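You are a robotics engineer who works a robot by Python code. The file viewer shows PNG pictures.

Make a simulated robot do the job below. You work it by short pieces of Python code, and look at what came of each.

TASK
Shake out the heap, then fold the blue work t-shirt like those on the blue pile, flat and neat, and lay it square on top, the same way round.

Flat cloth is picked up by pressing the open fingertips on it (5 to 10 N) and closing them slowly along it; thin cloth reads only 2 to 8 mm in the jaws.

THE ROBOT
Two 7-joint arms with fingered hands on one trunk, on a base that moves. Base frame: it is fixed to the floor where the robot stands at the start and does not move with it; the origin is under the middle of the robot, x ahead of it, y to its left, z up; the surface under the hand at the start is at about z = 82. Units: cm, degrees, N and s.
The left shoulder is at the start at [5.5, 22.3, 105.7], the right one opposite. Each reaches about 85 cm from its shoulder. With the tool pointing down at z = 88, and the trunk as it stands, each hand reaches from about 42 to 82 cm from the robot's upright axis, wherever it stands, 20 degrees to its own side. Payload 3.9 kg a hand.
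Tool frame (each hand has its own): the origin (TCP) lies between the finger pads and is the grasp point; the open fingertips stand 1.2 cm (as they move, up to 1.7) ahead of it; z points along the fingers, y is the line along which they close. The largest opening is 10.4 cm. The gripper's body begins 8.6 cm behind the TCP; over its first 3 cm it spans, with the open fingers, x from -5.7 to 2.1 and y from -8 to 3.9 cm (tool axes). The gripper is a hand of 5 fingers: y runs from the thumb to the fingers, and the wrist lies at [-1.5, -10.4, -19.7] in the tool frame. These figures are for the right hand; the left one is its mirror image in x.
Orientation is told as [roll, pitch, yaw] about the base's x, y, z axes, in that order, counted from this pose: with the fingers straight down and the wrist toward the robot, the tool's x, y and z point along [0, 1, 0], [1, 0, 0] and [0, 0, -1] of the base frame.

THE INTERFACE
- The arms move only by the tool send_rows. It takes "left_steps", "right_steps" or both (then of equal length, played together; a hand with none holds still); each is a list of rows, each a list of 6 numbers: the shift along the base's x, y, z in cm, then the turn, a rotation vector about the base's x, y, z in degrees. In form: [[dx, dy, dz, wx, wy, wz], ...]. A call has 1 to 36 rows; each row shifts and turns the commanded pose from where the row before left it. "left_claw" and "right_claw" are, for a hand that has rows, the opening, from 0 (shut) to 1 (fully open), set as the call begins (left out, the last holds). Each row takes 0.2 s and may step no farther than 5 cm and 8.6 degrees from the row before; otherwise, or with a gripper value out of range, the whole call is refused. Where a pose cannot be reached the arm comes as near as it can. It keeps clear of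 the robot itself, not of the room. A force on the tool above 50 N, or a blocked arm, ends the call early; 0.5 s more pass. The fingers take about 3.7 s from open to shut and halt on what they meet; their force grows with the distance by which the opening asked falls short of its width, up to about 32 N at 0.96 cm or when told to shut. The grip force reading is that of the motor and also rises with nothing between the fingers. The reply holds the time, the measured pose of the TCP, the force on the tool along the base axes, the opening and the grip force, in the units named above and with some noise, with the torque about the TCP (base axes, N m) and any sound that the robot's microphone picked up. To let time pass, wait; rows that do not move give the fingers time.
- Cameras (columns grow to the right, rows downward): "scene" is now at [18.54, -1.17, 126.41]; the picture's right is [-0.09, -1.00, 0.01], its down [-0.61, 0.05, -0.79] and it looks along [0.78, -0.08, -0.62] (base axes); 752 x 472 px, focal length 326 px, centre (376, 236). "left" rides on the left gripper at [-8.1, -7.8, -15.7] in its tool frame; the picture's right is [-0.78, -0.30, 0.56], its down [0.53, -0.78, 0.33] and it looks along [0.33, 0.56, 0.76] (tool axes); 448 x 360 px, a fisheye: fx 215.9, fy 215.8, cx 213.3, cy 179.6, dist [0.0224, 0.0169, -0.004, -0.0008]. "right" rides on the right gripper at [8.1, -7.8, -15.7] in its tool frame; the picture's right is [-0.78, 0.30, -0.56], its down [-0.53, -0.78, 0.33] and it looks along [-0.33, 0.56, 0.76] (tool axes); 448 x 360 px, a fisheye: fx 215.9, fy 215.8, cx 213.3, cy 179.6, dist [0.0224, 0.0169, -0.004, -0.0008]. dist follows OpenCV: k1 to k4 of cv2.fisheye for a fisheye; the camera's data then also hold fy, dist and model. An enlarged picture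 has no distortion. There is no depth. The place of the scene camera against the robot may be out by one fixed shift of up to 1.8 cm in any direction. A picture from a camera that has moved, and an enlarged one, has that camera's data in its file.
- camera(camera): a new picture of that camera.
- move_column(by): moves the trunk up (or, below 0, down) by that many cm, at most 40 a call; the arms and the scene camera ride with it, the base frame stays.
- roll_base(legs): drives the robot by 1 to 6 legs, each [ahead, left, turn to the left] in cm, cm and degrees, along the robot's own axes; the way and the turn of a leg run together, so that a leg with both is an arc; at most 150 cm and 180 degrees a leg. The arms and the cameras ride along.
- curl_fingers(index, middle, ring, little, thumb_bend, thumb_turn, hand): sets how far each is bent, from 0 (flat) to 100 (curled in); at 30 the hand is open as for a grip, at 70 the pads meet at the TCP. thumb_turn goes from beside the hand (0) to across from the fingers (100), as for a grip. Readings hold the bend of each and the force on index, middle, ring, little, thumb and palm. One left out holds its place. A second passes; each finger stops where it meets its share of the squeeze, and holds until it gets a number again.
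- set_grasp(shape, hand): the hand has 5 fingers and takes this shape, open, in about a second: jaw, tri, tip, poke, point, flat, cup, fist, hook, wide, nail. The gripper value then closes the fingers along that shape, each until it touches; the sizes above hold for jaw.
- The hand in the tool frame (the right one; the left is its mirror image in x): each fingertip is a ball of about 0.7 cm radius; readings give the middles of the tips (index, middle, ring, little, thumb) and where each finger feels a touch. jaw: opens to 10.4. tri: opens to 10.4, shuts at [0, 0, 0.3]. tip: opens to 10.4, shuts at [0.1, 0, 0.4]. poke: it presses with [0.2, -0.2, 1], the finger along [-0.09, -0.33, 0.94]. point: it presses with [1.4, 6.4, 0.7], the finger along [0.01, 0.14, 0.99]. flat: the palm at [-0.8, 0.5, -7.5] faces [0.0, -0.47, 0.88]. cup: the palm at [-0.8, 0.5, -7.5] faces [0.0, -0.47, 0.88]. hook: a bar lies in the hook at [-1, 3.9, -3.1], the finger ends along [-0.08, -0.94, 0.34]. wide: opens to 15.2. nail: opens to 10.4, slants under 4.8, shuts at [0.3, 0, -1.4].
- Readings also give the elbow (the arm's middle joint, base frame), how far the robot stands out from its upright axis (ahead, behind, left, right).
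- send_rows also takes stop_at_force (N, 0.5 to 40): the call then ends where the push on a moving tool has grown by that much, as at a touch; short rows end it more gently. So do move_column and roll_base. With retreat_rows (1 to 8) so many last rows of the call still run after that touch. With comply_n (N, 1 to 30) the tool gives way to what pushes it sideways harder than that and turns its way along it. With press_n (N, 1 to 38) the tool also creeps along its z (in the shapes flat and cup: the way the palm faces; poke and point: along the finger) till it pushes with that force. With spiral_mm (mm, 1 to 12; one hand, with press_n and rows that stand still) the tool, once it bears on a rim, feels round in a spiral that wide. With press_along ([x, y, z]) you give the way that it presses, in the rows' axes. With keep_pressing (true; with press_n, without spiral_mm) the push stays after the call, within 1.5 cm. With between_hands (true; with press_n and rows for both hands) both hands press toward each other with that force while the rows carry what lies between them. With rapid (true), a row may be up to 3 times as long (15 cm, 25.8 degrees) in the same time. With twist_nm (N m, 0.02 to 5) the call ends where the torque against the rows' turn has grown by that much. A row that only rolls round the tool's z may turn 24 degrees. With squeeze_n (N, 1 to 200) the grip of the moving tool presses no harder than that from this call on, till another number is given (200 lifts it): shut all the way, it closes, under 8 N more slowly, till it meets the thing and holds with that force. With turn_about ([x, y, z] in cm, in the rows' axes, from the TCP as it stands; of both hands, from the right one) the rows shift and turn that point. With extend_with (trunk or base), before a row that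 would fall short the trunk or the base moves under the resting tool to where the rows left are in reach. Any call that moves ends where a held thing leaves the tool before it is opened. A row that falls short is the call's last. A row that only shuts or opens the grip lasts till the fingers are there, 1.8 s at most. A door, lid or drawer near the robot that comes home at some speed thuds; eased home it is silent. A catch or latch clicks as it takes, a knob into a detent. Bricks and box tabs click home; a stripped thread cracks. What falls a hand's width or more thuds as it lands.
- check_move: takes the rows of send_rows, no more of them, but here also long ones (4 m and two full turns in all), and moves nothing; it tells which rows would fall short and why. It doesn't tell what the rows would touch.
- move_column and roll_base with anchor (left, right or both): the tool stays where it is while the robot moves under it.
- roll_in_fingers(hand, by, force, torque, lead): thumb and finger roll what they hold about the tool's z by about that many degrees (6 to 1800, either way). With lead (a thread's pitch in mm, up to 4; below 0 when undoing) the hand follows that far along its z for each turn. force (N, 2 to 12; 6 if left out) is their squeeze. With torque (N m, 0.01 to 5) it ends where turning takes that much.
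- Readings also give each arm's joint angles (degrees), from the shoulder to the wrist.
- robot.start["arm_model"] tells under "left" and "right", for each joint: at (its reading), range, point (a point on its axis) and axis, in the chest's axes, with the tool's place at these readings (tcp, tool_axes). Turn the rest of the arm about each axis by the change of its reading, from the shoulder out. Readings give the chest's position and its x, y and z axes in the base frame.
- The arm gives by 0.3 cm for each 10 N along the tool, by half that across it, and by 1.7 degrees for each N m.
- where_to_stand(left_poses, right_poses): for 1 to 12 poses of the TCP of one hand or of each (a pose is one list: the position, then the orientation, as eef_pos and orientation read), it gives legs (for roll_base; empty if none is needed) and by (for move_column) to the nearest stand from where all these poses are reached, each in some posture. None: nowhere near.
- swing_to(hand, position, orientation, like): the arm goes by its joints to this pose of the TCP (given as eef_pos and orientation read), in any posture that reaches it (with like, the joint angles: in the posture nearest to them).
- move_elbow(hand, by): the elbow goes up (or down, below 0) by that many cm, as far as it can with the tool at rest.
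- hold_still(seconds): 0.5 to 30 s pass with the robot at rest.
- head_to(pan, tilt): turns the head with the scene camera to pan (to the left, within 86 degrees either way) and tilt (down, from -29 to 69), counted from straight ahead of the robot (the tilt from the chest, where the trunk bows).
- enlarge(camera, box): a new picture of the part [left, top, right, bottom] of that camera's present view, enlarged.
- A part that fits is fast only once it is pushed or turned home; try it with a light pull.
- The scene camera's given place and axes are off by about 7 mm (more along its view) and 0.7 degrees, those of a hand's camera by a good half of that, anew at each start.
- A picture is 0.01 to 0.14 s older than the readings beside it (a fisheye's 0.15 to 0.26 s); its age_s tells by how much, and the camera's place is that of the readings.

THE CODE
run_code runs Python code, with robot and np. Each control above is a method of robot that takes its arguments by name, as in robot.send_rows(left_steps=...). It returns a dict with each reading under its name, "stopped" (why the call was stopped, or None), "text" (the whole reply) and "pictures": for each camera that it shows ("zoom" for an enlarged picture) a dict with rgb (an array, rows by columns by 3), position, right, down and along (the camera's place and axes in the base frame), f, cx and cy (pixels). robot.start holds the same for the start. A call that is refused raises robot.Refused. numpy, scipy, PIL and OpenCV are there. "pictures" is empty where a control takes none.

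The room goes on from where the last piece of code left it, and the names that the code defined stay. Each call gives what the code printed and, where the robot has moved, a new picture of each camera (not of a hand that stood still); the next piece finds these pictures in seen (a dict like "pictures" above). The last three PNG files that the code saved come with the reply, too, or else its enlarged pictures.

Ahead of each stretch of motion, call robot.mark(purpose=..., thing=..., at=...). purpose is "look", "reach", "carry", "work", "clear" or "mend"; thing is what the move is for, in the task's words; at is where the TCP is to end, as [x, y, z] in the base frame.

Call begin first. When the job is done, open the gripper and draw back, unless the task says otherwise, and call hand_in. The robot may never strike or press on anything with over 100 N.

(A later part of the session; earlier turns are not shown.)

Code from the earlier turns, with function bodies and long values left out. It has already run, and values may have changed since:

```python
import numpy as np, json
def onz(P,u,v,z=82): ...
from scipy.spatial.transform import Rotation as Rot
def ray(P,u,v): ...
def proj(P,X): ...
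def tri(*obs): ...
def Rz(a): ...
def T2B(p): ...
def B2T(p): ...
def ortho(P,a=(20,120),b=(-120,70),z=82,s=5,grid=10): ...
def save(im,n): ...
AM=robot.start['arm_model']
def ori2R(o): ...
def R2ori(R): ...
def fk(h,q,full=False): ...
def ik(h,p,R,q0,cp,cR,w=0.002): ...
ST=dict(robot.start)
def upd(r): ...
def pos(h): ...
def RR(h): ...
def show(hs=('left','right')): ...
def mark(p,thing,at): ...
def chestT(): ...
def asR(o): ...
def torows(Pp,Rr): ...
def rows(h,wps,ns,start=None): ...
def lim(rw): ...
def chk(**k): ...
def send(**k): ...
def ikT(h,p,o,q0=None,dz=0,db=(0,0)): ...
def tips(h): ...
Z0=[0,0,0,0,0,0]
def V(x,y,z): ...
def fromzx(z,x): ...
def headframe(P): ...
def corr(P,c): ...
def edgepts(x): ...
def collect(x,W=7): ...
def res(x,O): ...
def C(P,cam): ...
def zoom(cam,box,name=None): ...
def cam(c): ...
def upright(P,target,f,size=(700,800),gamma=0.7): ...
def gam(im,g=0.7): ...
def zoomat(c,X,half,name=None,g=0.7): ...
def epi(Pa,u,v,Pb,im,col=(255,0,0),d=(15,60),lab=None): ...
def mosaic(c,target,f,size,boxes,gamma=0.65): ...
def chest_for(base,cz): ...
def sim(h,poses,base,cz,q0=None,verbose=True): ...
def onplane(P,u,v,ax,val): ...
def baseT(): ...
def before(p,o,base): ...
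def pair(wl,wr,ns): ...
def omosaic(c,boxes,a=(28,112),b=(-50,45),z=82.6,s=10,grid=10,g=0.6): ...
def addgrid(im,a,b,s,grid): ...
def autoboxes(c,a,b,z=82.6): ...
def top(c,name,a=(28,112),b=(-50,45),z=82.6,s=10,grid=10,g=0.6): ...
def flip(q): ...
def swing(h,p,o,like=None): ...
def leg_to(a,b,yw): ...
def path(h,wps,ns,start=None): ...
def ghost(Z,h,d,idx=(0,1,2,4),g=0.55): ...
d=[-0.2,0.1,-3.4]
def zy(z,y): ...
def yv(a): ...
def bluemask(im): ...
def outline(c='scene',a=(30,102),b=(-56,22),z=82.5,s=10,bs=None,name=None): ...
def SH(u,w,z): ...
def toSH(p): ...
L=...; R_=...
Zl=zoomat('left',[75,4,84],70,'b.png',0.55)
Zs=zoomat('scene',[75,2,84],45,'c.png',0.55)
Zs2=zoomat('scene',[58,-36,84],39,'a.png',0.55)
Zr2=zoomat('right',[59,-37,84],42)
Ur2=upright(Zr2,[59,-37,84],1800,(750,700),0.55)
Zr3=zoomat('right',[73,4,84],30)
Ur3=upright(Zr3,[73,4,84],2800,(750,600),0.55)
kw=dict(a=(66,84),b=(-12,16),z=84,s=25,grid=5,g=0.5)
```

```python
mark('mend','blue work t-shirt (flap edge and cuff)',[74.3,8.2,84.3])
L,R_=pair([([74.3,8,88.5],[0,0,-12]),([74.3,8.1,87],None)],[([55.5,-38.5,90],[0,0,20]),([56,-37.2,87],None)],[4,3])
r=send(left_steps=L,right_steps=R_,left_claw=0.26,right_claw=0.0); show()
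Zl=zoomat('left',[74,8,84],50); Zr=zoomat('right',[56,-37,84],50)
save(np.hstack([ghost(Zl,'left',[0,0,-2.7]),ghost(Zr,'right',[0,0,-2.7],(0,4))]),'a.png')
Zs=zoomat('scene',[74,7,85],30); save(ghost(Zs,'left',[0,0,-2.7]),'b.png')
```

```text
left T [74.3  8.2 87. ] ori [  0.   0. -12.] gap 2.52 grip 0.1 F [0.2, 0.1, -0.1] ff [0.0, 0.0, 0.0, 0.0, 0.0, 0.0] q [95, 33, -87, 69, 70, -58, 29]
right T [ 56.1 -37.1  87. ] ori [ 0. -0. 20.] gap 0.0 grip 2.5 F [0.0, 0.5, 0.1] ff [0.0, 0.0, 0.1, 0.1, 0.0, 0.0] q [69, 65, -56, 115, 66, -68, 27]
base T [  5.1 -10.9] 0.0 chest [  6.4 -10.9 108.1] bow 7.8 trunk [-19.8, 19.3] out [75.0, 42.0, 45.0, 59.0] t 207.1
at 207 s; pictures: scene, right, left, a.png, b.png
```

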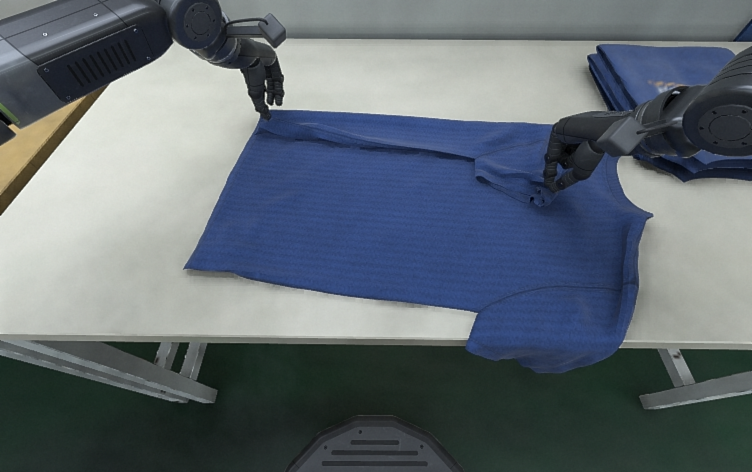

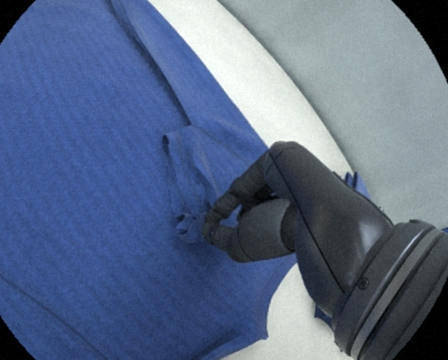

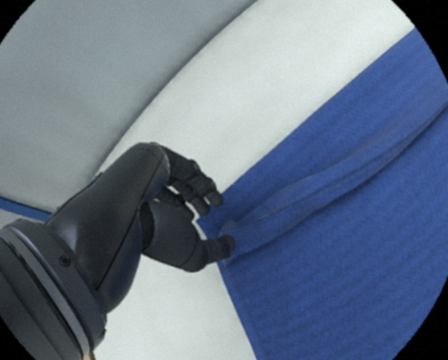

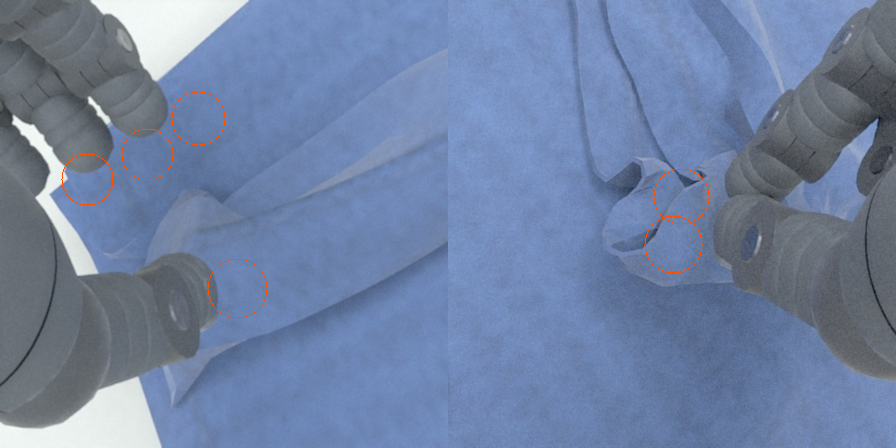

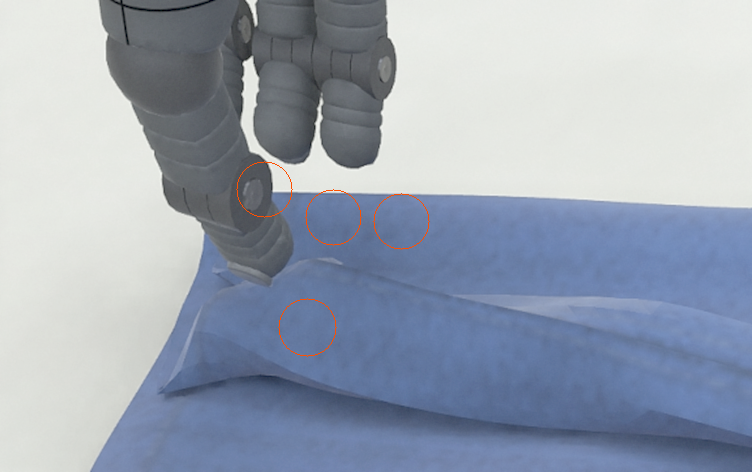

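```python
L,R_=pair([([74.2,8.5,84.25],None)],[([55.8,-37.5,84.3],None)],[3])
r=send(left_steps=L,right_steps=R_)
r=send(left_steps=[Z0],left_claw=0); show()
Zl=zoomat('left',[74,8,84],50); Zr=zoomat('right',[56,-37,84],50)
im1=np.hstack([gam(Zl['rgb'],.55),gam(Zr['rgb'],.55)])
L,R_=pair([([73.2,9,86.6],[0,-15,-10]),([70.3,10.3,85.3],[0,-38,-8])],[([55.3,-39.5,84.2],None),([54.6,-42,84.15],None)],[3,4])
r=send(left_steps=L,right_steps=R_); show()
Zl=zoomat('left',pos('left')+[0,-3,0],50); Zr=zoomat('right',[56,-39,84],50)
save(np.vstack([im1,np.hstack([gam(Zl['rgb'],.55),gam(Zr['rgb'],.55)])]),'a.png')
Zs=zoomat('scene',[68,-16,84],120,'b.png',0.55)
```

```text
left T [74.2  8.5 84.2] ori [  0.   0. -12.] gap 0.0 grip 15.0 F [0.5, 0.3, 0.1] ff [0.1, 0.0, 0.1, 0.0, 0.0, 0.0] q [92, 34, -87, 69, 69, -55, 29]
right T [ 55.8 -37.5  84.3] ori [ 0. -0. 20.] gap 0.0 grip 15.3 F [0.2, 0.7, 0.1] ff [0.0, 0.0, 0.1, 0.0, 0.1, 0.1] q [65, 66, -57, 115, 63, -64, 28]
base T [  5.1 -10.9] 0.0 chest [  6.4 -10.9 108.1] bow 7.8 trunk [-19.8, 19.3] out [74.0, 42.0, 46.0, 59.0] t 211.3
left T [70.3 10.3 85.3] ori [ -0. -38.  -8.] gap 0.0 grip 15.0 F [0.3, 0.0, 0.5] ff [0.0, 0.0, 0.0, 0.0, 0.1, 0.0] q [70, 53, -78, 103, -2, -42, 82]
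right T [ 54.6 -42.1  84.2] ori [ 0. -0. 20.] gap 0.15 grip 0.1 F [0.0, 0.6, 0.0] ff [0.0, 0.1, 0.0, 0.0, 0.1, 0.1] q [62, 73, -56, 114, 69, -59, 21]
base T [  5.1 -10.9] 0.0 chest [  6.3 -10.9 108.1] bow 7.8 trunk [-19.8, 19.3] out [67.0, 42.0, 54.0, 60.0] t 213.9
at 214 s; pictures: scene, right, left, a.png, b.png
```

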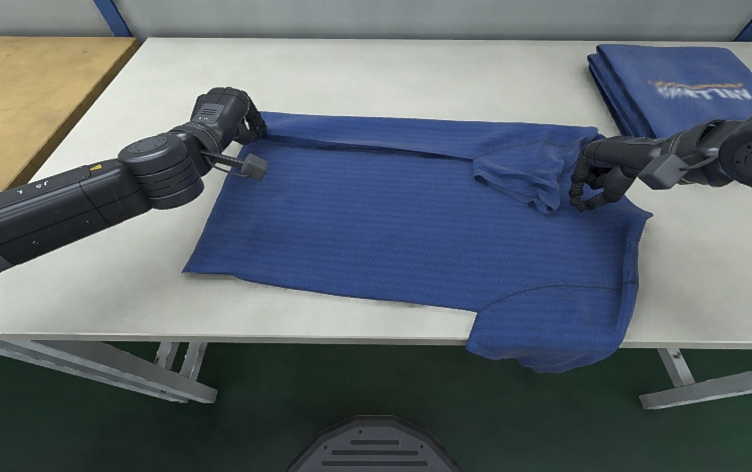

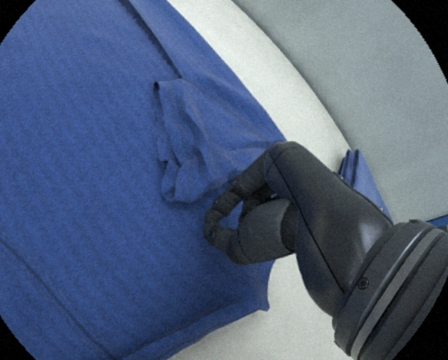

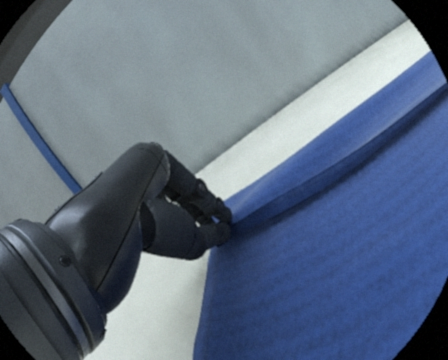

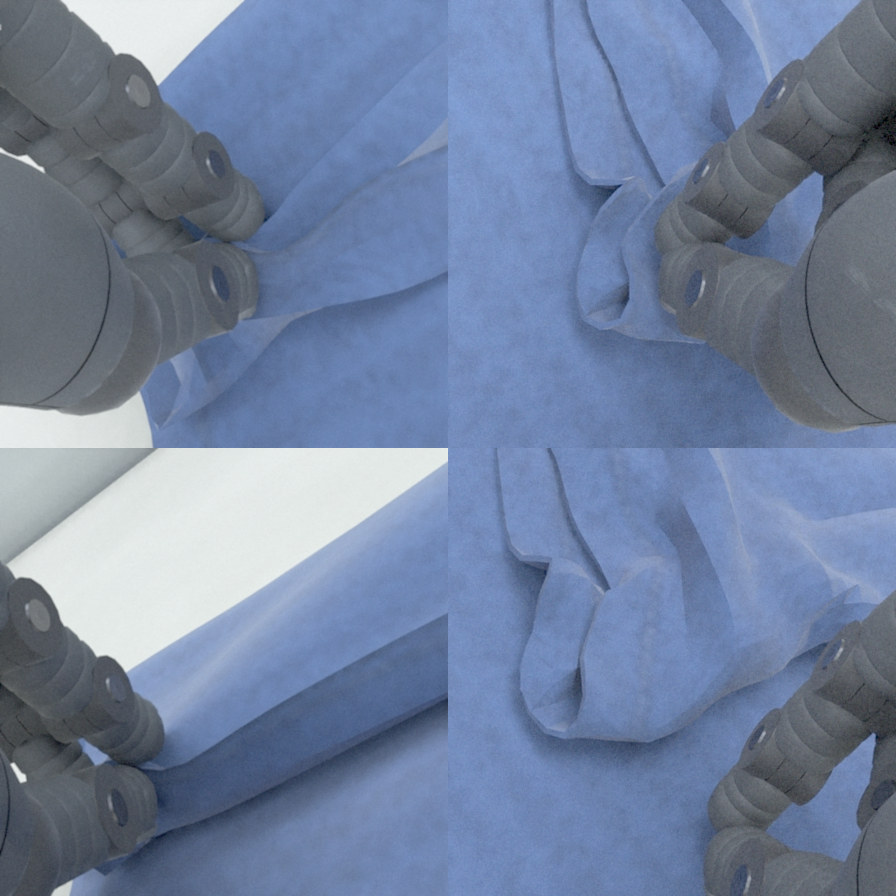

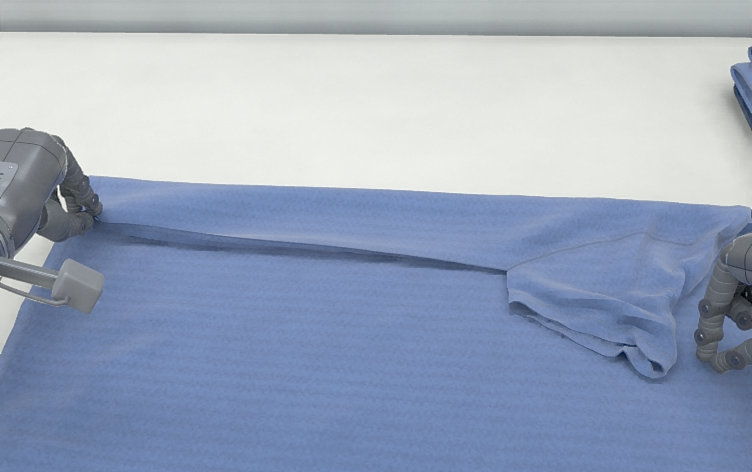

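```python
r=send(left_steps=rows('left',[([70,10.3,84.7],None)],[1]))
mark('clear','blue work t-shirt',[60,13,92])
r=send(left_steps=[Z0]*4,left_claw=0.2)
L,R_=pair([([67.5,10.5,86],[0,-34,-8]),([60,13,92],[0,-5,-8])],[([54.3,-42.5,87],None),([48,-50,93],[20,-5,10])],[3,5]); print(lim(L),lim(R_))
r=send(left_steps=L,right_steps=R_,left_claw=0.33,right_claw=0.35)
mark('reach','blue work t-shirt (near hem corner and sleeve)',[44,13,83.3])
upd(robot.roll_base(legs=[leg_to(-11,-11,0)])); show()
m=outline(name='a.png',a=(26,92),b=(-58,22),s=12,bs=[12,10,5,0,-5,-10,-15,-20,-28,-40,-48,-52])
Zs=zoomat('scene',[32,-32,79],60,'b.png',0.55); Zr=zoomat('right',[32,-32,79],70,'c.png',0.55)
```

```text
(np.float64(2.4), np.float64(5.8), 8) (np.float64(2.9), np.float64(4.5), 8)
left T [43.9 13.  92. ] ori [ 0. -5. -8.] gap 3.44 grip 0.0 F [0.5, 0.5, -0.1] ff [0.1, 0.1, 0.1, 0.0, 0.0, 0.1] q [96, 60, -82, 113, 61, -67, 49]
right T [ 32.1 -50.   92.9] ori [20. -5. 10.] gap 3.4 grip 0.1 F [0.1, 0.4, -0.2] ff [0.0, 0.1, 0.1, 0.0, 0.0, 0.0] q [61, 100, -53, 112, 114, -45, 3]
base T [-10.7 -10.9] 0.0 chest [ -9.6 -11.  108. ] bow 7.8 trunk [-19.7, 19.4] out [61.0, 42.0, 57.0, 61.0] t 221.2
b=12: near 42.3 far 79.2 width 36.9 mid 60.8
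b=10: near 42.3 far 79.1 width 36.8 mid 60.7
b=5: near 40.8 far 78.6 width 37.8 mid 59.7
b=0: near 39.9 far 78.2 width 38.3 mid 59.1
b=-5: near 39.2 far 78.2 width 38.9 mid 58.7
b=-10: near 38.8 far 78.0 width 39.2 mid 58.4
b=-15: near 38.4 far 77.8 width 39.3 mid 58.1
b=-20: near 37.7 far 77.3 width 39.7 mid 57.5
b=-28: near 28.7 far 76.8 width 48.2 mid 52.8
b=-40: near 32.8 far 76.7 width 43.9 mid 54.7
b=-48: near 45.8 far 76.1 width 30.2 mid 61.0
b=-52: near 52.9 far 76.4 width 23.5 mid 64.7
at 221 s; pictures: scene, right, left, a.png, b.png, c.png
```

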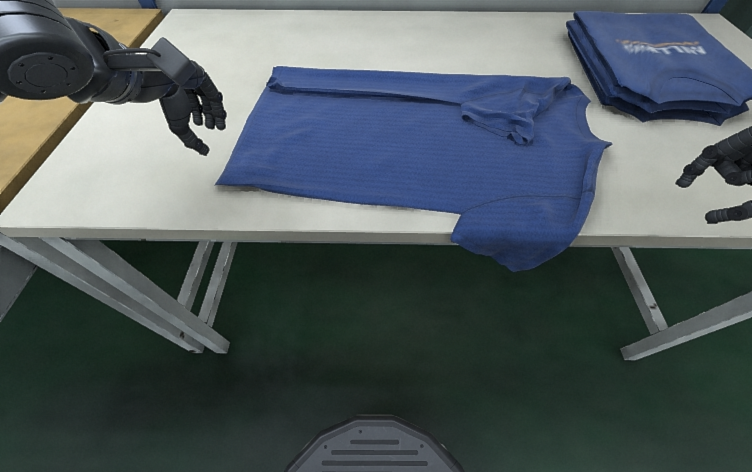

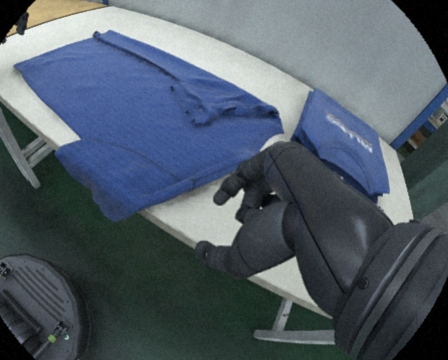

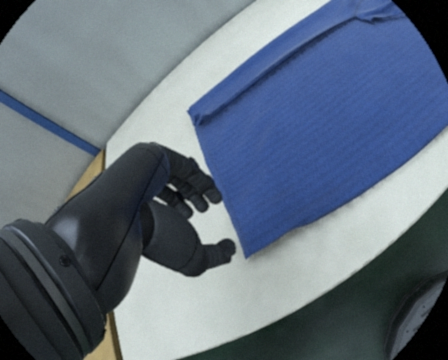

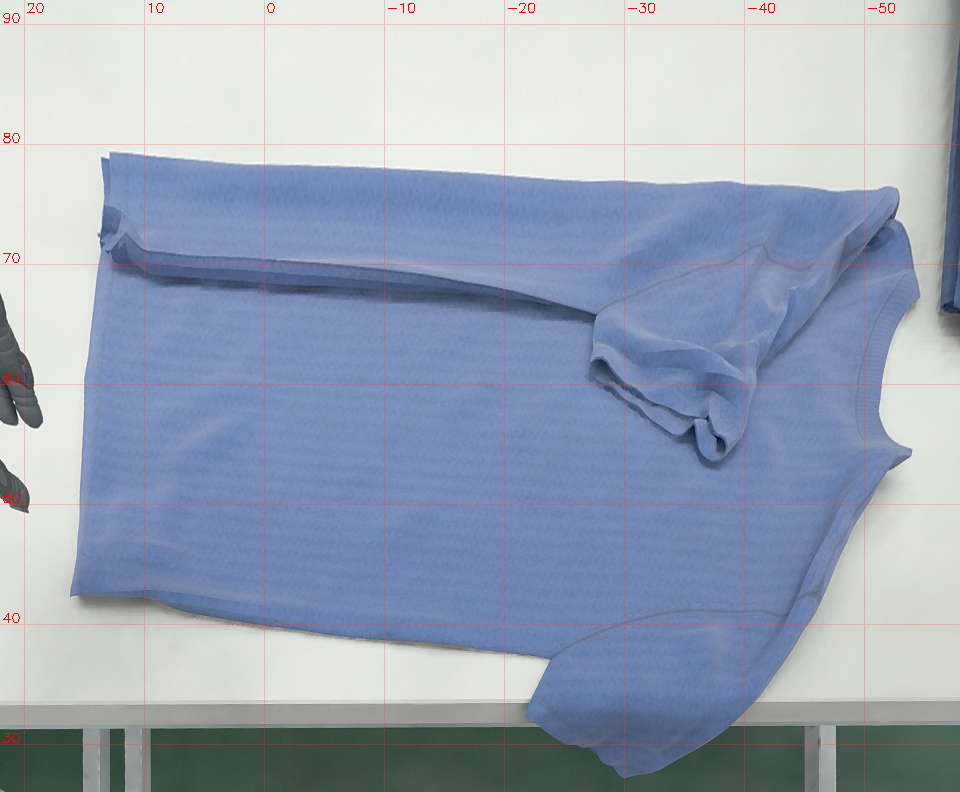

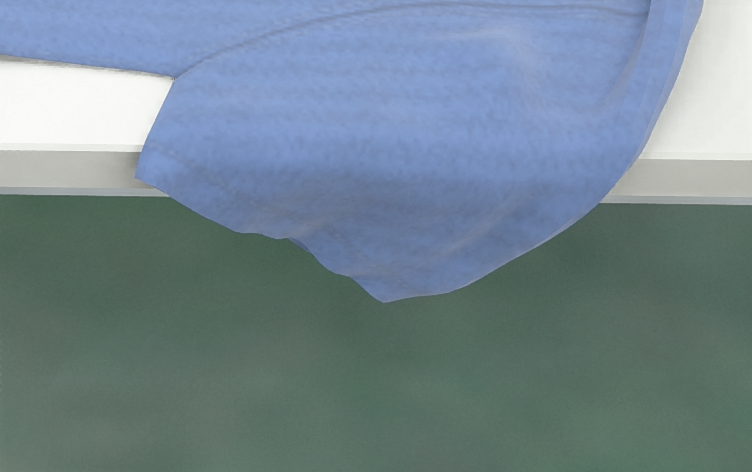

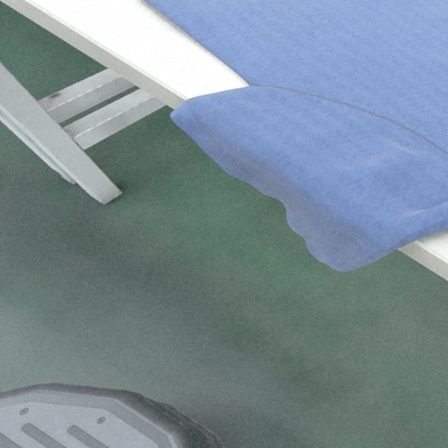

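```python
for n,s,r in [('tip',(385,301),(338,270)),('under',(137,178),(173,116)),('armpit',(175,78),(250,86)),('kink',(290,238),(285,205))]:
    X,e=tri((Zs,*s),(Zr,*r)); print(n,B2T(X).round(1),e)
for u in [(450,291),(520,254),(600,205),(645,150)]: print(u,[onplane(Zs,*u,0,a).round(1) for a in (31.5,33)])
print('table underside',onplane(Zs,700,204,0,34.06),onplane(Zs,700,160,0,34.06))
Zl=zoomat('left',[43,14,82.5],40,'a.png',0.55); Zs2=zoomat('scene',[43,12,82.5],30,'b.png',0.55)
Zr2=zoomat('right',[32,-36,78],35,'c.png',0.55)
```

```text
tip [ 32.9 -35.1  71.6] [0.2, 0.2]
under [ 33.1 -22.2  81. ] [0.12, 0.12]
armpit [ 37.7 -24.1  81.7] [0.02, 0.02]
kink [ 33.7 -29.8  75.7] [0.12, 0.12]
(450, 291) [array([ 31.5, -36. ,  75.6]), array([ 33. , -37.5,  72.9])]
(520, 254) [array([ 31.5, -37.5,  78.7]), array([ 33. , -39.1,  76.2])]
(600, 205) [array([ 31.5, -38.9,  82.4]), array([ 33. , -40.5,  80.1])]
(645, 150) [array([ 31.5, -38.7,  86. ]), array([ 33. , -40.3,  83.9])]
table underside [ 34.06 -45.56  78.64] [ 34.06 -43.83  81.77]
at 221 s; pictures: a.png, b.png, c.png
```

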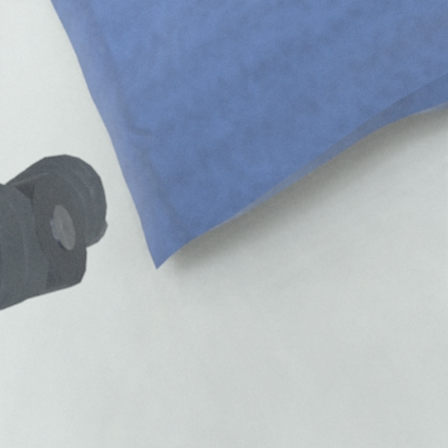

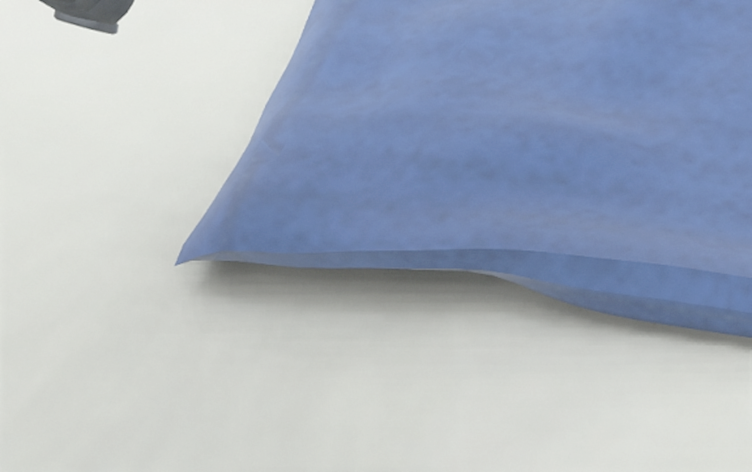

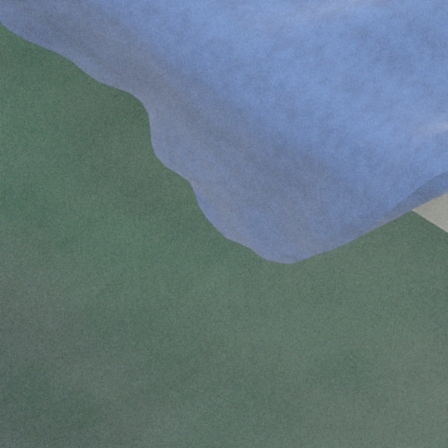

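```python
def Rax(ax,d): return Rot.from_rotvec(np.radians(d)*np.array(ax,float)).as_matrix()
Rinit=zy([0,1,0],[1,0,0])
def RS(rot,tilt,yw=0): return Rz(np.radians(yw))@Rax([1,0,0],-tilt)@Rax([0,1,0],rot)@Rinit
B4=tuple(baseT()); B5=(10,-11,0)
pre=[([27,-48,84],RS(0,35,-10)),([30,-43,74.5],RS(0,5,-15)),([32.9,-35.5,73.3],RS(0,0,-15))]
up=[([27.5,-35.5,77.5],RS(40,0,-10)),([26.5,-35.7,85],RS(75,10,-5)),([32,-36.3,96],RS(110,35)),([38,-36.8,101],RS(125,50))]
dn=[([58,-37.5,101],RS(125,50)),([66,-38.2,92],RS(140,60)),([70,-38.3,85],RS(150,65))]
o=sim('right',pre+up,B4,108); o=sim('right',dn,B5,108,q0=o[-1][0])
for p,R in pre+up+dn: print(np.round(p),'cam',(p+R@[8.1,-7.8,-15.7]).round(0),'wrist',(p+R@[-1.5,-10.4,-19.7]).round(0),'knuckle',(p+R@[2,5,-7]).round(0))
sim('left',[([43.6,13.5,83.3],[0,-3,-5]),([50,13,90],[0,10,-5])],B4,108); sim('left',[([50,13,90],[0,10,-5]),([57.3,12.7,84.5],[0,35,-5])],B5,108);
```

```text
right [ 27 -48  84] [  91.  107. -111.  114.  161.  -26.  -27.] 0.0 elbow [-13. -65. 108.]
  right [ 30. -43.  74.] [ 119.  107. -144.  115.  161.  -18.  -17.] 9.7 elbow [-13. -65. 103.]
  right [ 33. -36.  73.] [  79.   59. -144.   93.   82.   69.   80.] 0.0 elbow [ 11. -61. 100.]
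  right [ 28. -36.  78.] [  99.   84. -144.  114.   46.   25.  135.] 0.0 elbow [ -0. -66. 106.]
  right [ 26. -36.  85.] [ 117.   94. -127.  122.  119.  -46.   96.] 0.0 elbow [ -5. -66. 106.]
  right [ 32. -36.  96.] [ 138.   63. -126.  103.  129.  -86.  136.] 0.0 elbow [  8. -62. 117.]
  right [ 38. -37. 101.] [ 137.   43. -127.   80.  135. -102.  146.] 0.0 elbow [ 15. -54. 122.]
  right [ 58. -38. 101.] [ 138.   45. -127.   81.  134. -102.  146.] 0.0 elbow [ 35. -55. 122.]
  right [ 66. -38.  92.] [ 120.   28. -131.   52.  135. -106.  147.] 0.0 elbow [ 44. -47. 117.]
  right [ 70. -38.  85.] [ 103.   12. -144.   17.  146. -112.  142.] 0.3 elbow [ 48. -39. 109.]
[ 27 -48  84] cam [ 18. -55. 100.] wrist [ 14. -63.  94.] knuckle [ 31. -53.  90.]
[ 30. -43.  74.] cam [ 19. -55.  84.] wrist [ 15. -59.  75.] knuckle [ 33. -51.  77.]
[ 33. -36.  73.] cam [ 21. -49.  81.] wrist [ 18. -52.  72.] knuckle [ 36. -44.  75.]
[ 28. -36.  78.] cam [ 24. -51.  89.] wrist [ 15. -53.  83.] knuckle [ 31. -43.  76.]
[ 26. -36.  85.] cam [ 31. -50.  97.] wrist [ 21. -53.  98.] knuckle [ 29. -44.  82.]
[ 32. -36.  96.] cam [ 42. -47. 109.] wrist [ 34. -47. 116.] knuckle [ 32. -45.  96.]
[ 38. -37. 101.] cam [ 49. -46. 114.] wrist [ 43. -42. 122.] knuckle [ 37. -45. 103.]
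[ 58. -38. 101.] cam [ 69. -46. 114.] wrist [ 63. -43. 122.] knuckle [ 57. -46. 103.]
[ 66. -38.  92.] cam [ 77. -47. 105.] wrist [ 73. -41. 113.] knuckle [ 63. -46.  96.]
[ 70. -38.  85.] cam [ 81. -48.  98.] wrist [ 78. -41. 106.] knuckle [ 67. -45.  90.]
  left [44. 14. 83.] [ 87.  60. -86. 113.  50. -62.  57.] 0.0 elbow [ 13.  39. 104.]
  left [50 13 90] [ 96.  45. -80.  86.  72. -76.  37.] 0.0 elbow [ 19.  33. 107.]
  left [50 13 90] [ 98.  70. -82. 134.  73. -82.  60.] 0.0 elbow [ 29.  41. 108.]
  left [57. 13. 84.] [ 94.  49. -85.  97.  86. -90.  43.] 0.0 elbow [ 38.  35. 106.]
at 221 s; pictures: none, as the robot has not moved
```

```python
HP=np.array([[0.7,3.3,0.4],[1.3,4.6,-2],[2.4,5.6,-5],[2.4,5.8,-9],[2.1,4,-12],[-5.5,5.8,-5],[-5.8,5.8,-9],[10,-7.8,-15.7]])
def slab(p,R):
    X=np.array(p)+HP@R.T; da=np.maximum(34.06-X[:,0],0); dz=np.maximum(np.maximum(78.6-X[:,2],X[:,2]-82.1),0); return np.hypot(da,dz).min()
c,cR_=chestT(); q0=np.array([70,70,-70,105,90,-50,20.])
for cz in (108,98):
  c,cR_=chest_for(B4,cz)
  for tilt in (15,30,45):
    for yw in (-20,-40):
      for rot in (-15,10):
        R=RS(rot,tilt,yw); q,e=ik('right',[32.9,-35.5,73.3],R,q0,c,cR_); print(cz,tilt,yw,rot,q.round(0),round(e,1),'clear',round(slab([32.9,-35.5,73.3],R),1))
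```

```text
108 15 -20 -15 [ 38.  72. -86. 100.  67.  44.  61.] 0.0 clear 0.0
108 15 -20 10 [ 38.  76. -82. 109.  87.  26.  63.] 0.0 clear 1.3
108 15 -40 -15 [ 23.  68. -73. 110.  97.  52.  27.] 0.0 clear 0.4
108 15 -40 10 [ 31.  72. -79. 119. 123.  47.  29.] 0.0 clear 2.5
108 30 -20 -15 [ 41.  77. -83. 109.  81.  27.  41.] 0.0 clear 0.0
108 30 -20 10 [ 53.  79. -92. 118. 135.  20.  11.] 0.0 clear 0.0
108 30 -40 -15 [ 35.  74. -82. 120. 120.  46.   4.] 0.0 clear 0.0
108 30 -40 10 [ 46.  75. -89. 127. 151.  49.   2.] 0.0 clear 1.0
108 45 -20 -15 [ 57.  80. -94. 118. 129.  18. -11.] 0.0 clear 0.0
108 45 -20 10 [ 10.  72. -35. 124.  18. -33. 114.] 0.0 clear 0.0
108 45 -40 -15 [ 51.  76. -93. 127. 149.  47. -24.] 0.0 clear 0.0
108 45 -40 10 [ 17.  68. -47. 131.  -1. -58. 140.] 0.0 clear 0.0
98 15 -20 -15 [ 51.  89. -87. 122.  74.  39.  55.] 0.0 clear 0.0
98 15 -20 10 [ 58.  93. -88. 130. 100.  22.  54.] 0.0 clear 1.3
98 15 -40 -15 [ 43.  85. -87. 133. 107.  56.  20.] 0.0 clear 0.4
98 15 -40 10 [ 50.  88. -88. 140. 133.  50.  22.] 0.0 clear 2.5
98 30 -20 -15 [ 59.  94. -87. 129.  92.  21.  34.] 0.0 clear 0.0
98 30 -20 10 [ 44.  96. -67. 136. 161.  18.  -8.] 0.0 clear 0.0
98 30 -40 -15 [ 52.  90. -88. 140. 131.  47.  -4.] 0.0 clear 0.0
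98 30 -40 10 [ 69.  90. -96. 141. 159.  43.  -2.] 2.1 clear 1.0
98 45 -20 -15 [ 125.   99. -139.  136.   17.  -15.  104.] 0.0 clear 0.0
98 45 -20 10 [ 72.  93. -83. 141.  26. -35. 125.] 0.0 clear 0.0
98 45 -40 -15 [ 74.  91. -98. 141. -19. -39. 149.] 1.9 clear 0.0
98 45 -40 10 [ 81.  87. -93. 141.  20. -51. 143.] 3.5 clear 0.0
at 221 s; pictures: none, as the robot has not moved
```

```python
Rg=RS(12,13,-27)
win=[([26,-47,85],RS(10,42,-15)),([27,-44,75.5],RS(12,20,-25)),([32.5,-41,73.2],Rg)]; nin=[5,5,4]
wg=[([32.9,-35.9,73.2],Rg)]
wup=[([27.5,-35.8,76.5],RS(42,10,-18)),([26.5,-35.9,85],RS(75,15,-8)),([32,-36.3,96],RS(108,35)),([38,-36.8,101],RS(122,48))]; nup=[4,5,5,3]
Pp,Rr=path('right',win+wg+wup,nin+[3]+nup); print([round(slab(p,R),1) for p,R in zip(Pp,Rr.as_matrix())])
chk(right_steps=torows(Pp,Rr))
```

```text
[np.float64(10.9), np.float64(9.8), np.float64(8.4), np.float64(7.1), np.float64(5.8), np.float64(5.4), np.float64(4.6), np.float64(3.9), np.float64(3.5), np.float64(3.5), np.float64(3.5), np.float64(2.8), np.float64(2.3), np.float64(1.9), np.float64(2.3), np.float64(2.3), np.float64(2.3), np.float64(2.3), np.float64(2.8), np.float64(3.2), np.float64(3.8), np.float64(4.2), np.float64(3.9), np.float64(3.8), np.float64(3.9), np.float64(4.3), np.float64(4.7), np.float64(5.1), np.float64(6.1), np.float64(7.7), np.float64(9.4), np.float64(11.2), np.float64(13.0), np.float64(15.0), np.float64(16.5)]
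right_steps (np.float64(3.0), np.float64(8.8), 34)
right hand would fall short: row 9, 10, 11, 12, 13, 14, 15, 16, 17, 18, 19, 20, 21, 22 (row 9: joint 3, 5 at its end (1 is at the shoulder); short by 1.0 cm and 2.0 degrees; another posture of the arm reaches the last pose; with extend_with the robot looks for a place from which the rows are in reach)
right fingertips at the last pose, as now bent (base frame): [[47.3, -23.6, 99.2], [48.5, -24.5, 105.1], [47.3, -24.7, 106.5], [46.5, -24.9, 107.5], [48.9, -19.8, 102.3]]
at 221 s; pictures: scene
```

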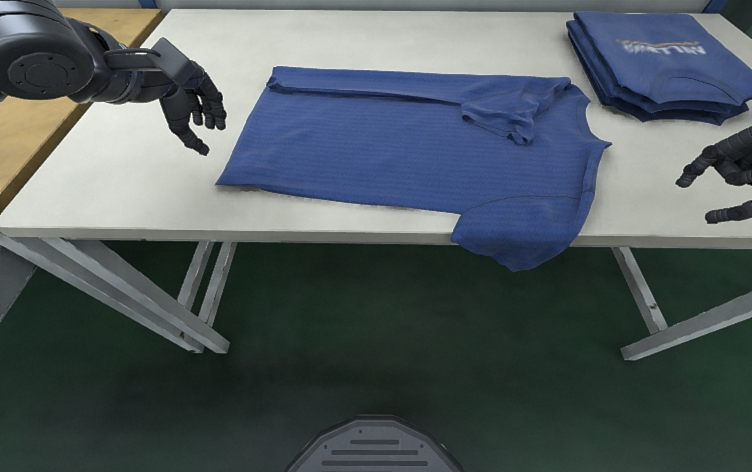

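```python
def ikb(h,p,R,q0,c,cR_,bounds):
    old=AM[h]['range']; rg=[list(x) for x in old]
    for i,b in bounds.items(): rg[i]=list(b)
    AM[h]['range']=rg
    try: return ik(h,p,R,q0,c,cR_)
    finally: AM[h]['range']=old
P=[32.9,-35.9,73.2]; out=[]
for cz in (108,96):
  for base in [(-10.7,-11,0),(-20,-11,0),(-10.7,-25,0),(-22,-25,0)]:
    c,cR_=chest_for(base,cz)
    for rot,tilt,yw in [(12,13,-27),(30,15,-20),(30,25,-40),(45,20,-20),(45,30,-45),(15,5,0)]:
        R=RS(rot,tilt,yw); best=None
        for q0 in ([70,70,-100,105,140,-40,20.],[20,40,-40,100,120,-40,40.],[60,70,-70,105,30,-40,100.]):
            q,e=ikb('right',P,R,np.array(q0),c,cR_,{4:(-60,158),5:(-112,-12),2:(-135,135)})
            if best is None or e<best[1]-.05: best=(q,e)
        if best[1]<0.2: print(cz,base,(rot,tilt,yw),best[0].round(0),'clear',round(slab(P,R),1))
```

```text
108 (-10.7, -11, 0) (12, 13, -27) [-17.  39.   1. 112.  82. -15.  43.] clear 2.3
108 (-10.7, -11, 0) (30, 15, -20) [-12.  57.  -9. 114.  70. -19.  81.] clear 2.6
108 (-10.7, -11, 0) (30, 25, -40) [-10.  55. -16. 128.   7. -43. 144.] clear 3.0
108 (-10.7, -11, 0) (45, 20, -20) [  8.  74. -34. 118.  51. -22. 125.] clear 2.8
108 (-10.7, -11, 0) (45, 30, -45) [ 16.  67. -41. 131.  16. -60. 169.] clear 4.5
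108 (-10.7, -11, 0) (15, 5, 0) [  6.  59. -26.  90. 155. -38. -14.] clear 3.4
108 (-20, -11, 0) (12, 13, -27) [  4.  42. -13.  99.  77. -15.  53.] clear 2.3
108 (-20, -11, 0) (30, 15, -20) [ 22.  61. -39.  99.  77. -15.  83.] clear 2.6
108 (-20, -11, 0) (30, 25, -40) [ 23.  59. -42. 113.  13. -42. 151.] clear 3.0
108 (-20, -11, 0) (45, 20, -20) [ 50.  68. -70. 102.  67. -21. 116.] clear 2.8
108 (-20, -11, 0) (45, 30, -45) [ 38.  60. -54. 115.  26. -58. 162.] clear 4.5
108 (-20, -11, 0) (15, 5, 0) [ 31.  52. -43.  72. 155. -42. -10.] clear 3.4
108 (-10.7, -25, 0) (12, 13, -27) [-13.   7.  -3. 119.  42. -31.  53.] clear 2.3
108 (-10.7, -25, 0) (30, 15, -20) [ -0.  38. -24. 122.  24. -35. 112.] clear 2.6
108 (-10.7, -25, 0) (30, 25, -40) [  9.  37. -42. 129. -10. -65. 148.] clear 3.0
108 (-10.7, -25, 0) (45, 20, -20) [ 17.  50. -41. 125.  25. -48. 139.] clear 2.8
108 (-10.7, -25, 0) (45, 30, -45) [ 28.  40. -56. 130.   4. -85. 169.] clear 4.5
108 (-10.7, -25, 0) (15, 5, 0) [ 16.  52. -44. 103. 148. -15.  -9.] clear 3.4
108 (-22, -25, 0) (12, 13, -27) [  8.  12.  -9. 102.  38. -30.  64.] clear 2.3
108 (-22, -25, 0) (30, 15, -20) [ 20.  32. -28. 103.  38. -37. 100.] clear 2.6
108 (-22, -25, 0) (30, 25, -40) [ 31.  36. -49. 111.   2. -60. 149.] clear 3.0
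108 (-22, -25, 0) (45, 20, -20) [ 37.  43. -49. 104.  39. -45. 130.] clear 2.8
108 (-22, -25, 0) (45, 30, -45) [ 46.  37. -61. 110.  16. -75. 167.] clear 4.5
108 (-22, -25, 0) (15, 5, 0) [ 40.  44. -58.  81. 155. -22.  -9.] clear 3.4
96 (-10.7, -11, 0) (12, 13, -27) [-15.  26.  26. 136.  68. -43.  62.] clear 2.3
96 (-10.7, -11, 0) (30, 15, -20) [-11.  37.  26. 136.  70. -57.  82.] clear 2.6
96 (-10.7, -11, 0) (45, 20, -20) [  95.   98. -102.  137.   63.  -26.  130.] clear 2.8
96 (-10.7, -11, 0) (15, 5, 0) [ -8.  49.  17. 115. 119. -48.  28.] clear 3.4
96 (-20, -11, 0) (12, 13, -27) [  3.  39.  10. 124.  59. -38.  75.] clear 2.3
96 (-20, -11, 0) (30, 15, -20) [ 38.  83. -44. 121.  58. -15. 121.] clear 2.6
96 (-20, -11, 0) (30, 25, -40) [ 61.  80. -65. 134.  24. -50. 164.] clear 3.0
96 (-20, -11, 0) (45, 20, -20) [ 80.  83. -81. 122.  72. -30. 125.] clear 2.8
96 (-20, -11, 0) (45, 30, -45) [ 72.  74. -67. 134.  42. -67. 169.] clear 4.5
96 (-20, -11, 0) (15, 5, 0) [ 29.  71. -32. 100. 155. -32.   4.] clear 3.4
96 (-10.7, -25, 0) (15, 5, 0) [ 11.  60. -23. 129.  87. -15.  60.] clear 3.4
96 (-22, -25, 0) (12, 13, -27) [ 16.  18.  -9. 127.  25. -50.  88.] clear 2.3
96 (-22, -25, 0) (30, 15, -20) [ 43.  53. -42. 126.  33. -46. 134.] clear 2.6
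96 (-22, -25, 0) (30, 25, -40) [ 53.  43. -52. 132.  15. -82. 155.] clear 3.0
96 (-22, -25, 0) (45, 20, -20) [ 61.  56. -55. 125.  46. -56. 146.] clear 2.8
96 (-22, -25, 0) (45, 30, -45) [ 63.  39. -55. 129.  28. -96. 169.] clear 4.5
96 (-22, -25, 0) (15, 5, 0) [ 46.  57. -50. 109. 111. -15.  45.] clear 3.4
at 221 s; pictures: none, as the robot has not moved
```

```python
import re
for rot,tilt,yw,da in [(40,20,-20,0),(35,25,-35,0),(45,25,-25,0),(40,28,-35,0),(30,30,-40,0),(40,22,-25,8)]:
    Rg=RS(rot,tilt,yw); D=np.array([da,0,0])
    win=[(D+[26,-47,85],RS(rot-10,48,yw/2)),(D+[27,-44,76],RS(rot,tilt+8,yw)),(D+[32.5,-41,73.6],Rg),(D+[32.9,-35.9,73.6],Rg)]
    wup=[(D+[27.5,-35.8,76.5],RS(rot+15,tilt,yw*.7)),(D+[26.5,-35.9,85],RS(80,25,yw*.3)),(D+[32,-36.3,96],RS(105,38)),(D+[38,-36.8,101],RS(118,48))]
    Pp,Rr=path('right',win+wup,[5,5,4,3,4,5,5,3]); cl=min(slab(p-D,R) for p,R in list(zip(Pp,Rr.as_matrix()))[5:])
    print((rot,tilt,yw,da),round(cl,1),robot.check_move(right_steps=torows(Pp,Rr))['text'].split('\n')[0][:170])
```

```text
(40, 20, -20, 0) 2.1 every row is in reach
(35, 25, -35, 0) 2.7 every row is in reach
(45, 25, -25, 0) 2.4 every row is in reach
(40, 28, -35, 0) 2.8 every row is in reach
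(30, 30, -40, 0) 2.1 every row is in reach
(40, 22, -25, 8) 2.5 every row is in reach
at 221 s; pictures: scene
```

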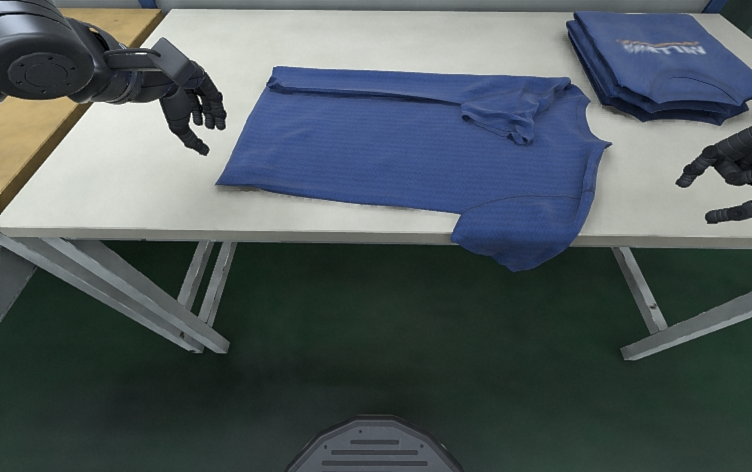

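```python
ok=None
for rot,tilt,yw in [(28,22,-25),(32,21,-22),(36,20,-20),(40,20,-20)]:
    Rg=RS(rot,tilt,yw)
    win=[([26,-47,85],RS(rot-10,48,yw/2)),([27,-44,76],RS(rot,tilt+8,yw)),([32.3,-41,74],Rg),([32.9,-35.6,73.9],Rg)]
    wup=[([27.5,-35.8,76.5],RS(rot+18,tilt,yw*.7)),([26.5,-35.9,85],RS(78,25,yw*.3)),([32,-36.3,96],RS(105,38)),([38,-36.8,101],RS(118,48))]
    Pp,Rr=path('right',win+wup,[5,5,4,3,4,5,5,3]); cl=min(slab(p,R) for p,R in list(zip(Pp,Rr.as_matrix()))[5:])
    t=robot.check_move(right_steps=torows(Pp,Rr))['text'].split('\n')[0]; print(rot,round(cl,1),t[:100])
    if t.startswith('every') and cl>1.4: ok=(rot,tilt,yw); break
print(ok)
R_=rows('right',win[:3],[5,5,4]); L=rows('left',[([42.9,13.2,89],[0,-4,-6]),([42.7,13.2,86],None)],[8,6]); print(lim(R_))
r=send(left_steps=L,right_steps=R_,left_claw=0.27,right_claw=0.42); show(); print(ST['right_elbow'])
Zl=zoomat('left',[43,13,83],50); Zr=zoomat('right',[33,-36,74],60)
d=np.array([32.9,-35.6,73.9])-pos('right')
save(np.hstack([ghost(Zl,'left',[0,0,-2.7]),ghost(Zr,'right',d,(0,4))]),'a.png')
Zs=zoomat('scene',[33,-37,75],40); save(ghost(Zs,'right',d,(0,4)),'b.png')
```

```text
28 1.4 right hand would fall short: row 20, 21, 22, 23, 24, 25, 26, 27, 28, 29, 30, 31, 32, 33, 34 (row 20:
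32 1.4 right hand would fall short: row 20, 21, 22, 23, 24, 25, 26, 27, 28, 29, 30, 31, 32, 33, 34 (row 20:
36 1.5 every row is in reach
(36, 20, -20)
(np.float64(2.4), np.float64(10.1), 14)
Traceback (most recent call last):
  File "code96", line 12, in <module>
    r=send(left_steps=L,right_steps=R_,left_claw=0.27,right_claw=0.42); show(); print(ST['right_elbow'])
  File "code9", line 24, in send
    def send(**k): return upd(robot.send_rows(**k))
                              ~~~~~~~~~~~~~~~^^^^^
Refused: row 1 steps farther than a row can; nothing moved
at 221 s; pictures: scene
```

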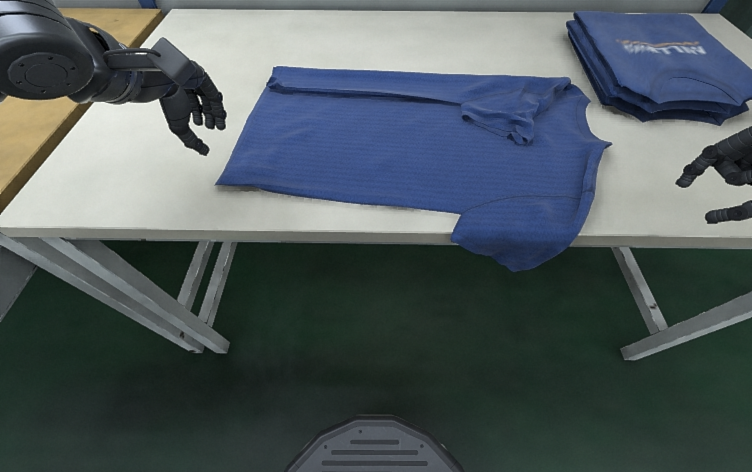

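```python
rot,tilt,yw=40,20,-20; Rg=RS(rot,tilt,yw)
win=[([26,-47,85],RS(rot-10,48,yw/2)),([27,-44,76],RS(rot,tilt+8,yw)),([32.3,-41,74],Rg),([32.9,-35.6,73.9],Rg)]
wup=[([27.5,-35.8,76.5],RS(rot+15,tilt,yw*.7)),([26.5,-35.9,85],RS(80,25,yw*.3)),([32,-36.3,96],RS(105,38)),([38,-36.8,101],RS(118,48))]
chk(right_steps=rows('right',win+wup,[7,5,4,3,4,5,5,3]))
R_=rows('right',win[:3],[7,5,4]); L=rows('left',[([42.9,13.2,89],[0,-4,-6]),([42.7,13.2,86],None)],[9,7])
r=send(left_steps=L,right_steps=R_,left_claw=0.27,right_claw=0.42); show(); print(ST['right_elbow'])
Zl=zoomat('left',[43,13,83],50); Zr=zoomat('right',[33,-36,74],60)
d=np.array([32.9,-35.6,73.9])-pos('right')
save(np.hstack([ghost(Zl,'left',[0,0,-2.7]),ghost(Zr,'right',d,(0,4))]),'a.png')
Zs=zoomat('scene',[33,-37,75],40); save(ghost(Zs,'right',d,(0,4)),'b.png')
```

```text
right_steps (np.float64(3.0), np.float64(7.8), 36)
every row is in reach
right fingertips at the last pose, as now bent (base frame): [[47.5, -23.7, 99.2], [48.5, -24.6, 105.1], [47.2, -24.9, 106.5], [46.4, -25.1, 107.4], [48.7, -19.8, 102.4]]
left T [42.7 13.2 86. ] ori [ 0. -4. -6.] gap 2.74 grip 0.1 F [0.2, 0.2, 0.0] ff [0.1, 0.0, 0.1, 0.1, 0.0, 0.0] q [89, 61, -84, 115, 53, -64, 55]
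right T [ 32.3 -41.   74. ] ori [ 64.  37. -36.] gap 4.37 grip 0.1 F [-0.1, -0.1, 0.1] ff [0.0, 0.1, 0.1, 0.0, 0.0, 0.0] q [56, 86, -90, 114, 40, -4, 139]
base T [-10.7 -10.9] 0.0 chest [ -9.6 -11.  108. ] bow 7.8 trunk [-19.7, 19.4] out [59.0, 42.0, 57.0, 61.0] t 224.8
[19.9, -62.8, 104.7]
at 225 s; pictures: scene, right, left, a.png, b.png
```

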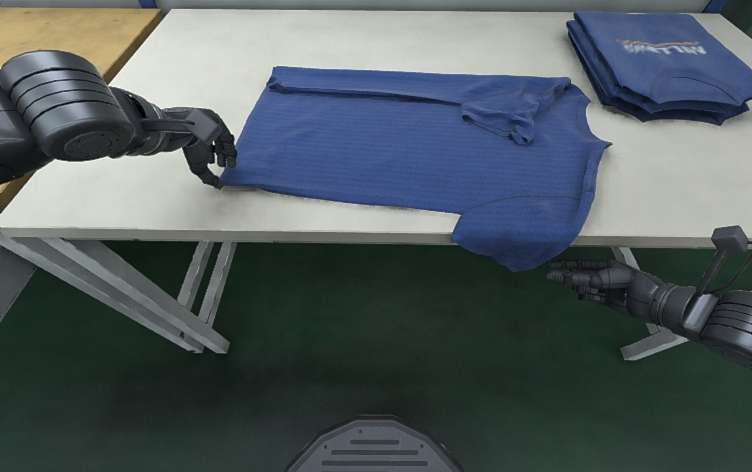

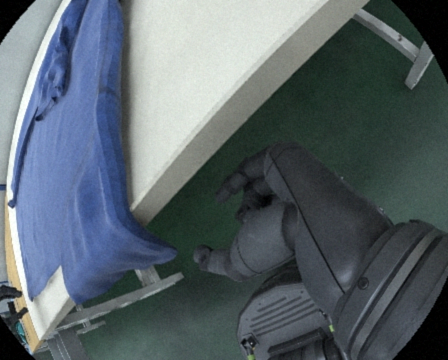

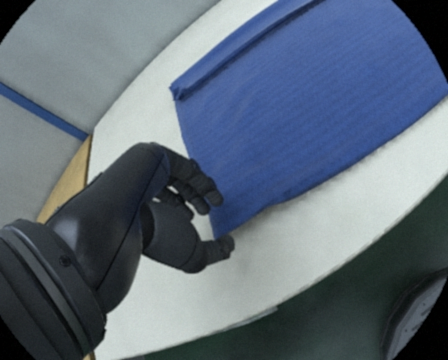

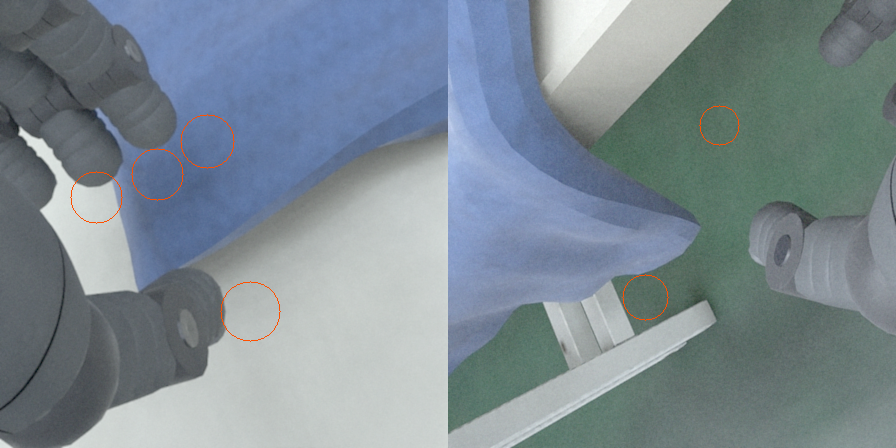

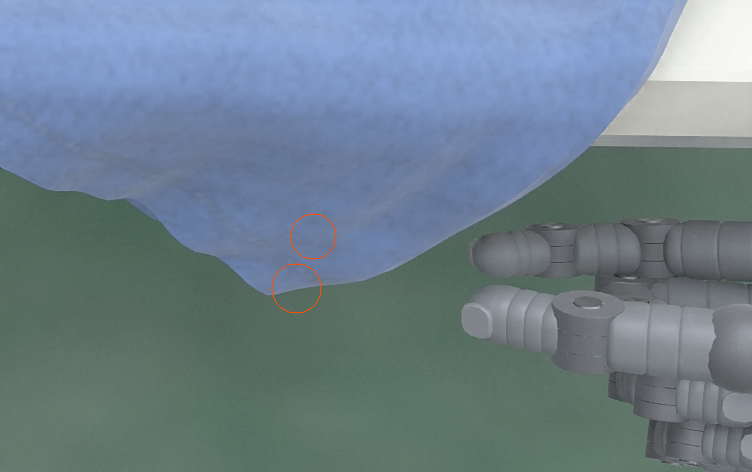

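```python
for n,r,s in [('tip',(250,228),(268,294)),('tip2',(250,228),(360,281)),('cuffkink',(165,277),(215,255)),('edge',(148,150),(590,148))]:
    X,e=tri((Zr,*r),(Zs,*s)); print(n,B2T(X).round(1),e)
im=gam(Zs['rgb'],.55).copy()
for l,p in dict(tip=(250,228),a=(225,255),b=(165,277),c=(220,195)).items(): epi(Zr,*p,Zs,im,d=(10,40),lab=l)
save(im,'a.png')
```

```text
tip [ 32.4 -34.4  72.9] [0.01, 0.01]
tip2 [ 31.9 -36.3  74.7] [0.02, 0.02]
cuffkink [ 32.5 -32.2  75. ] [0.02, 0.02]
edge [ 33.  -40.3  80.4] [0.14, 0.14]
at 225 s; pictures: a.png
```

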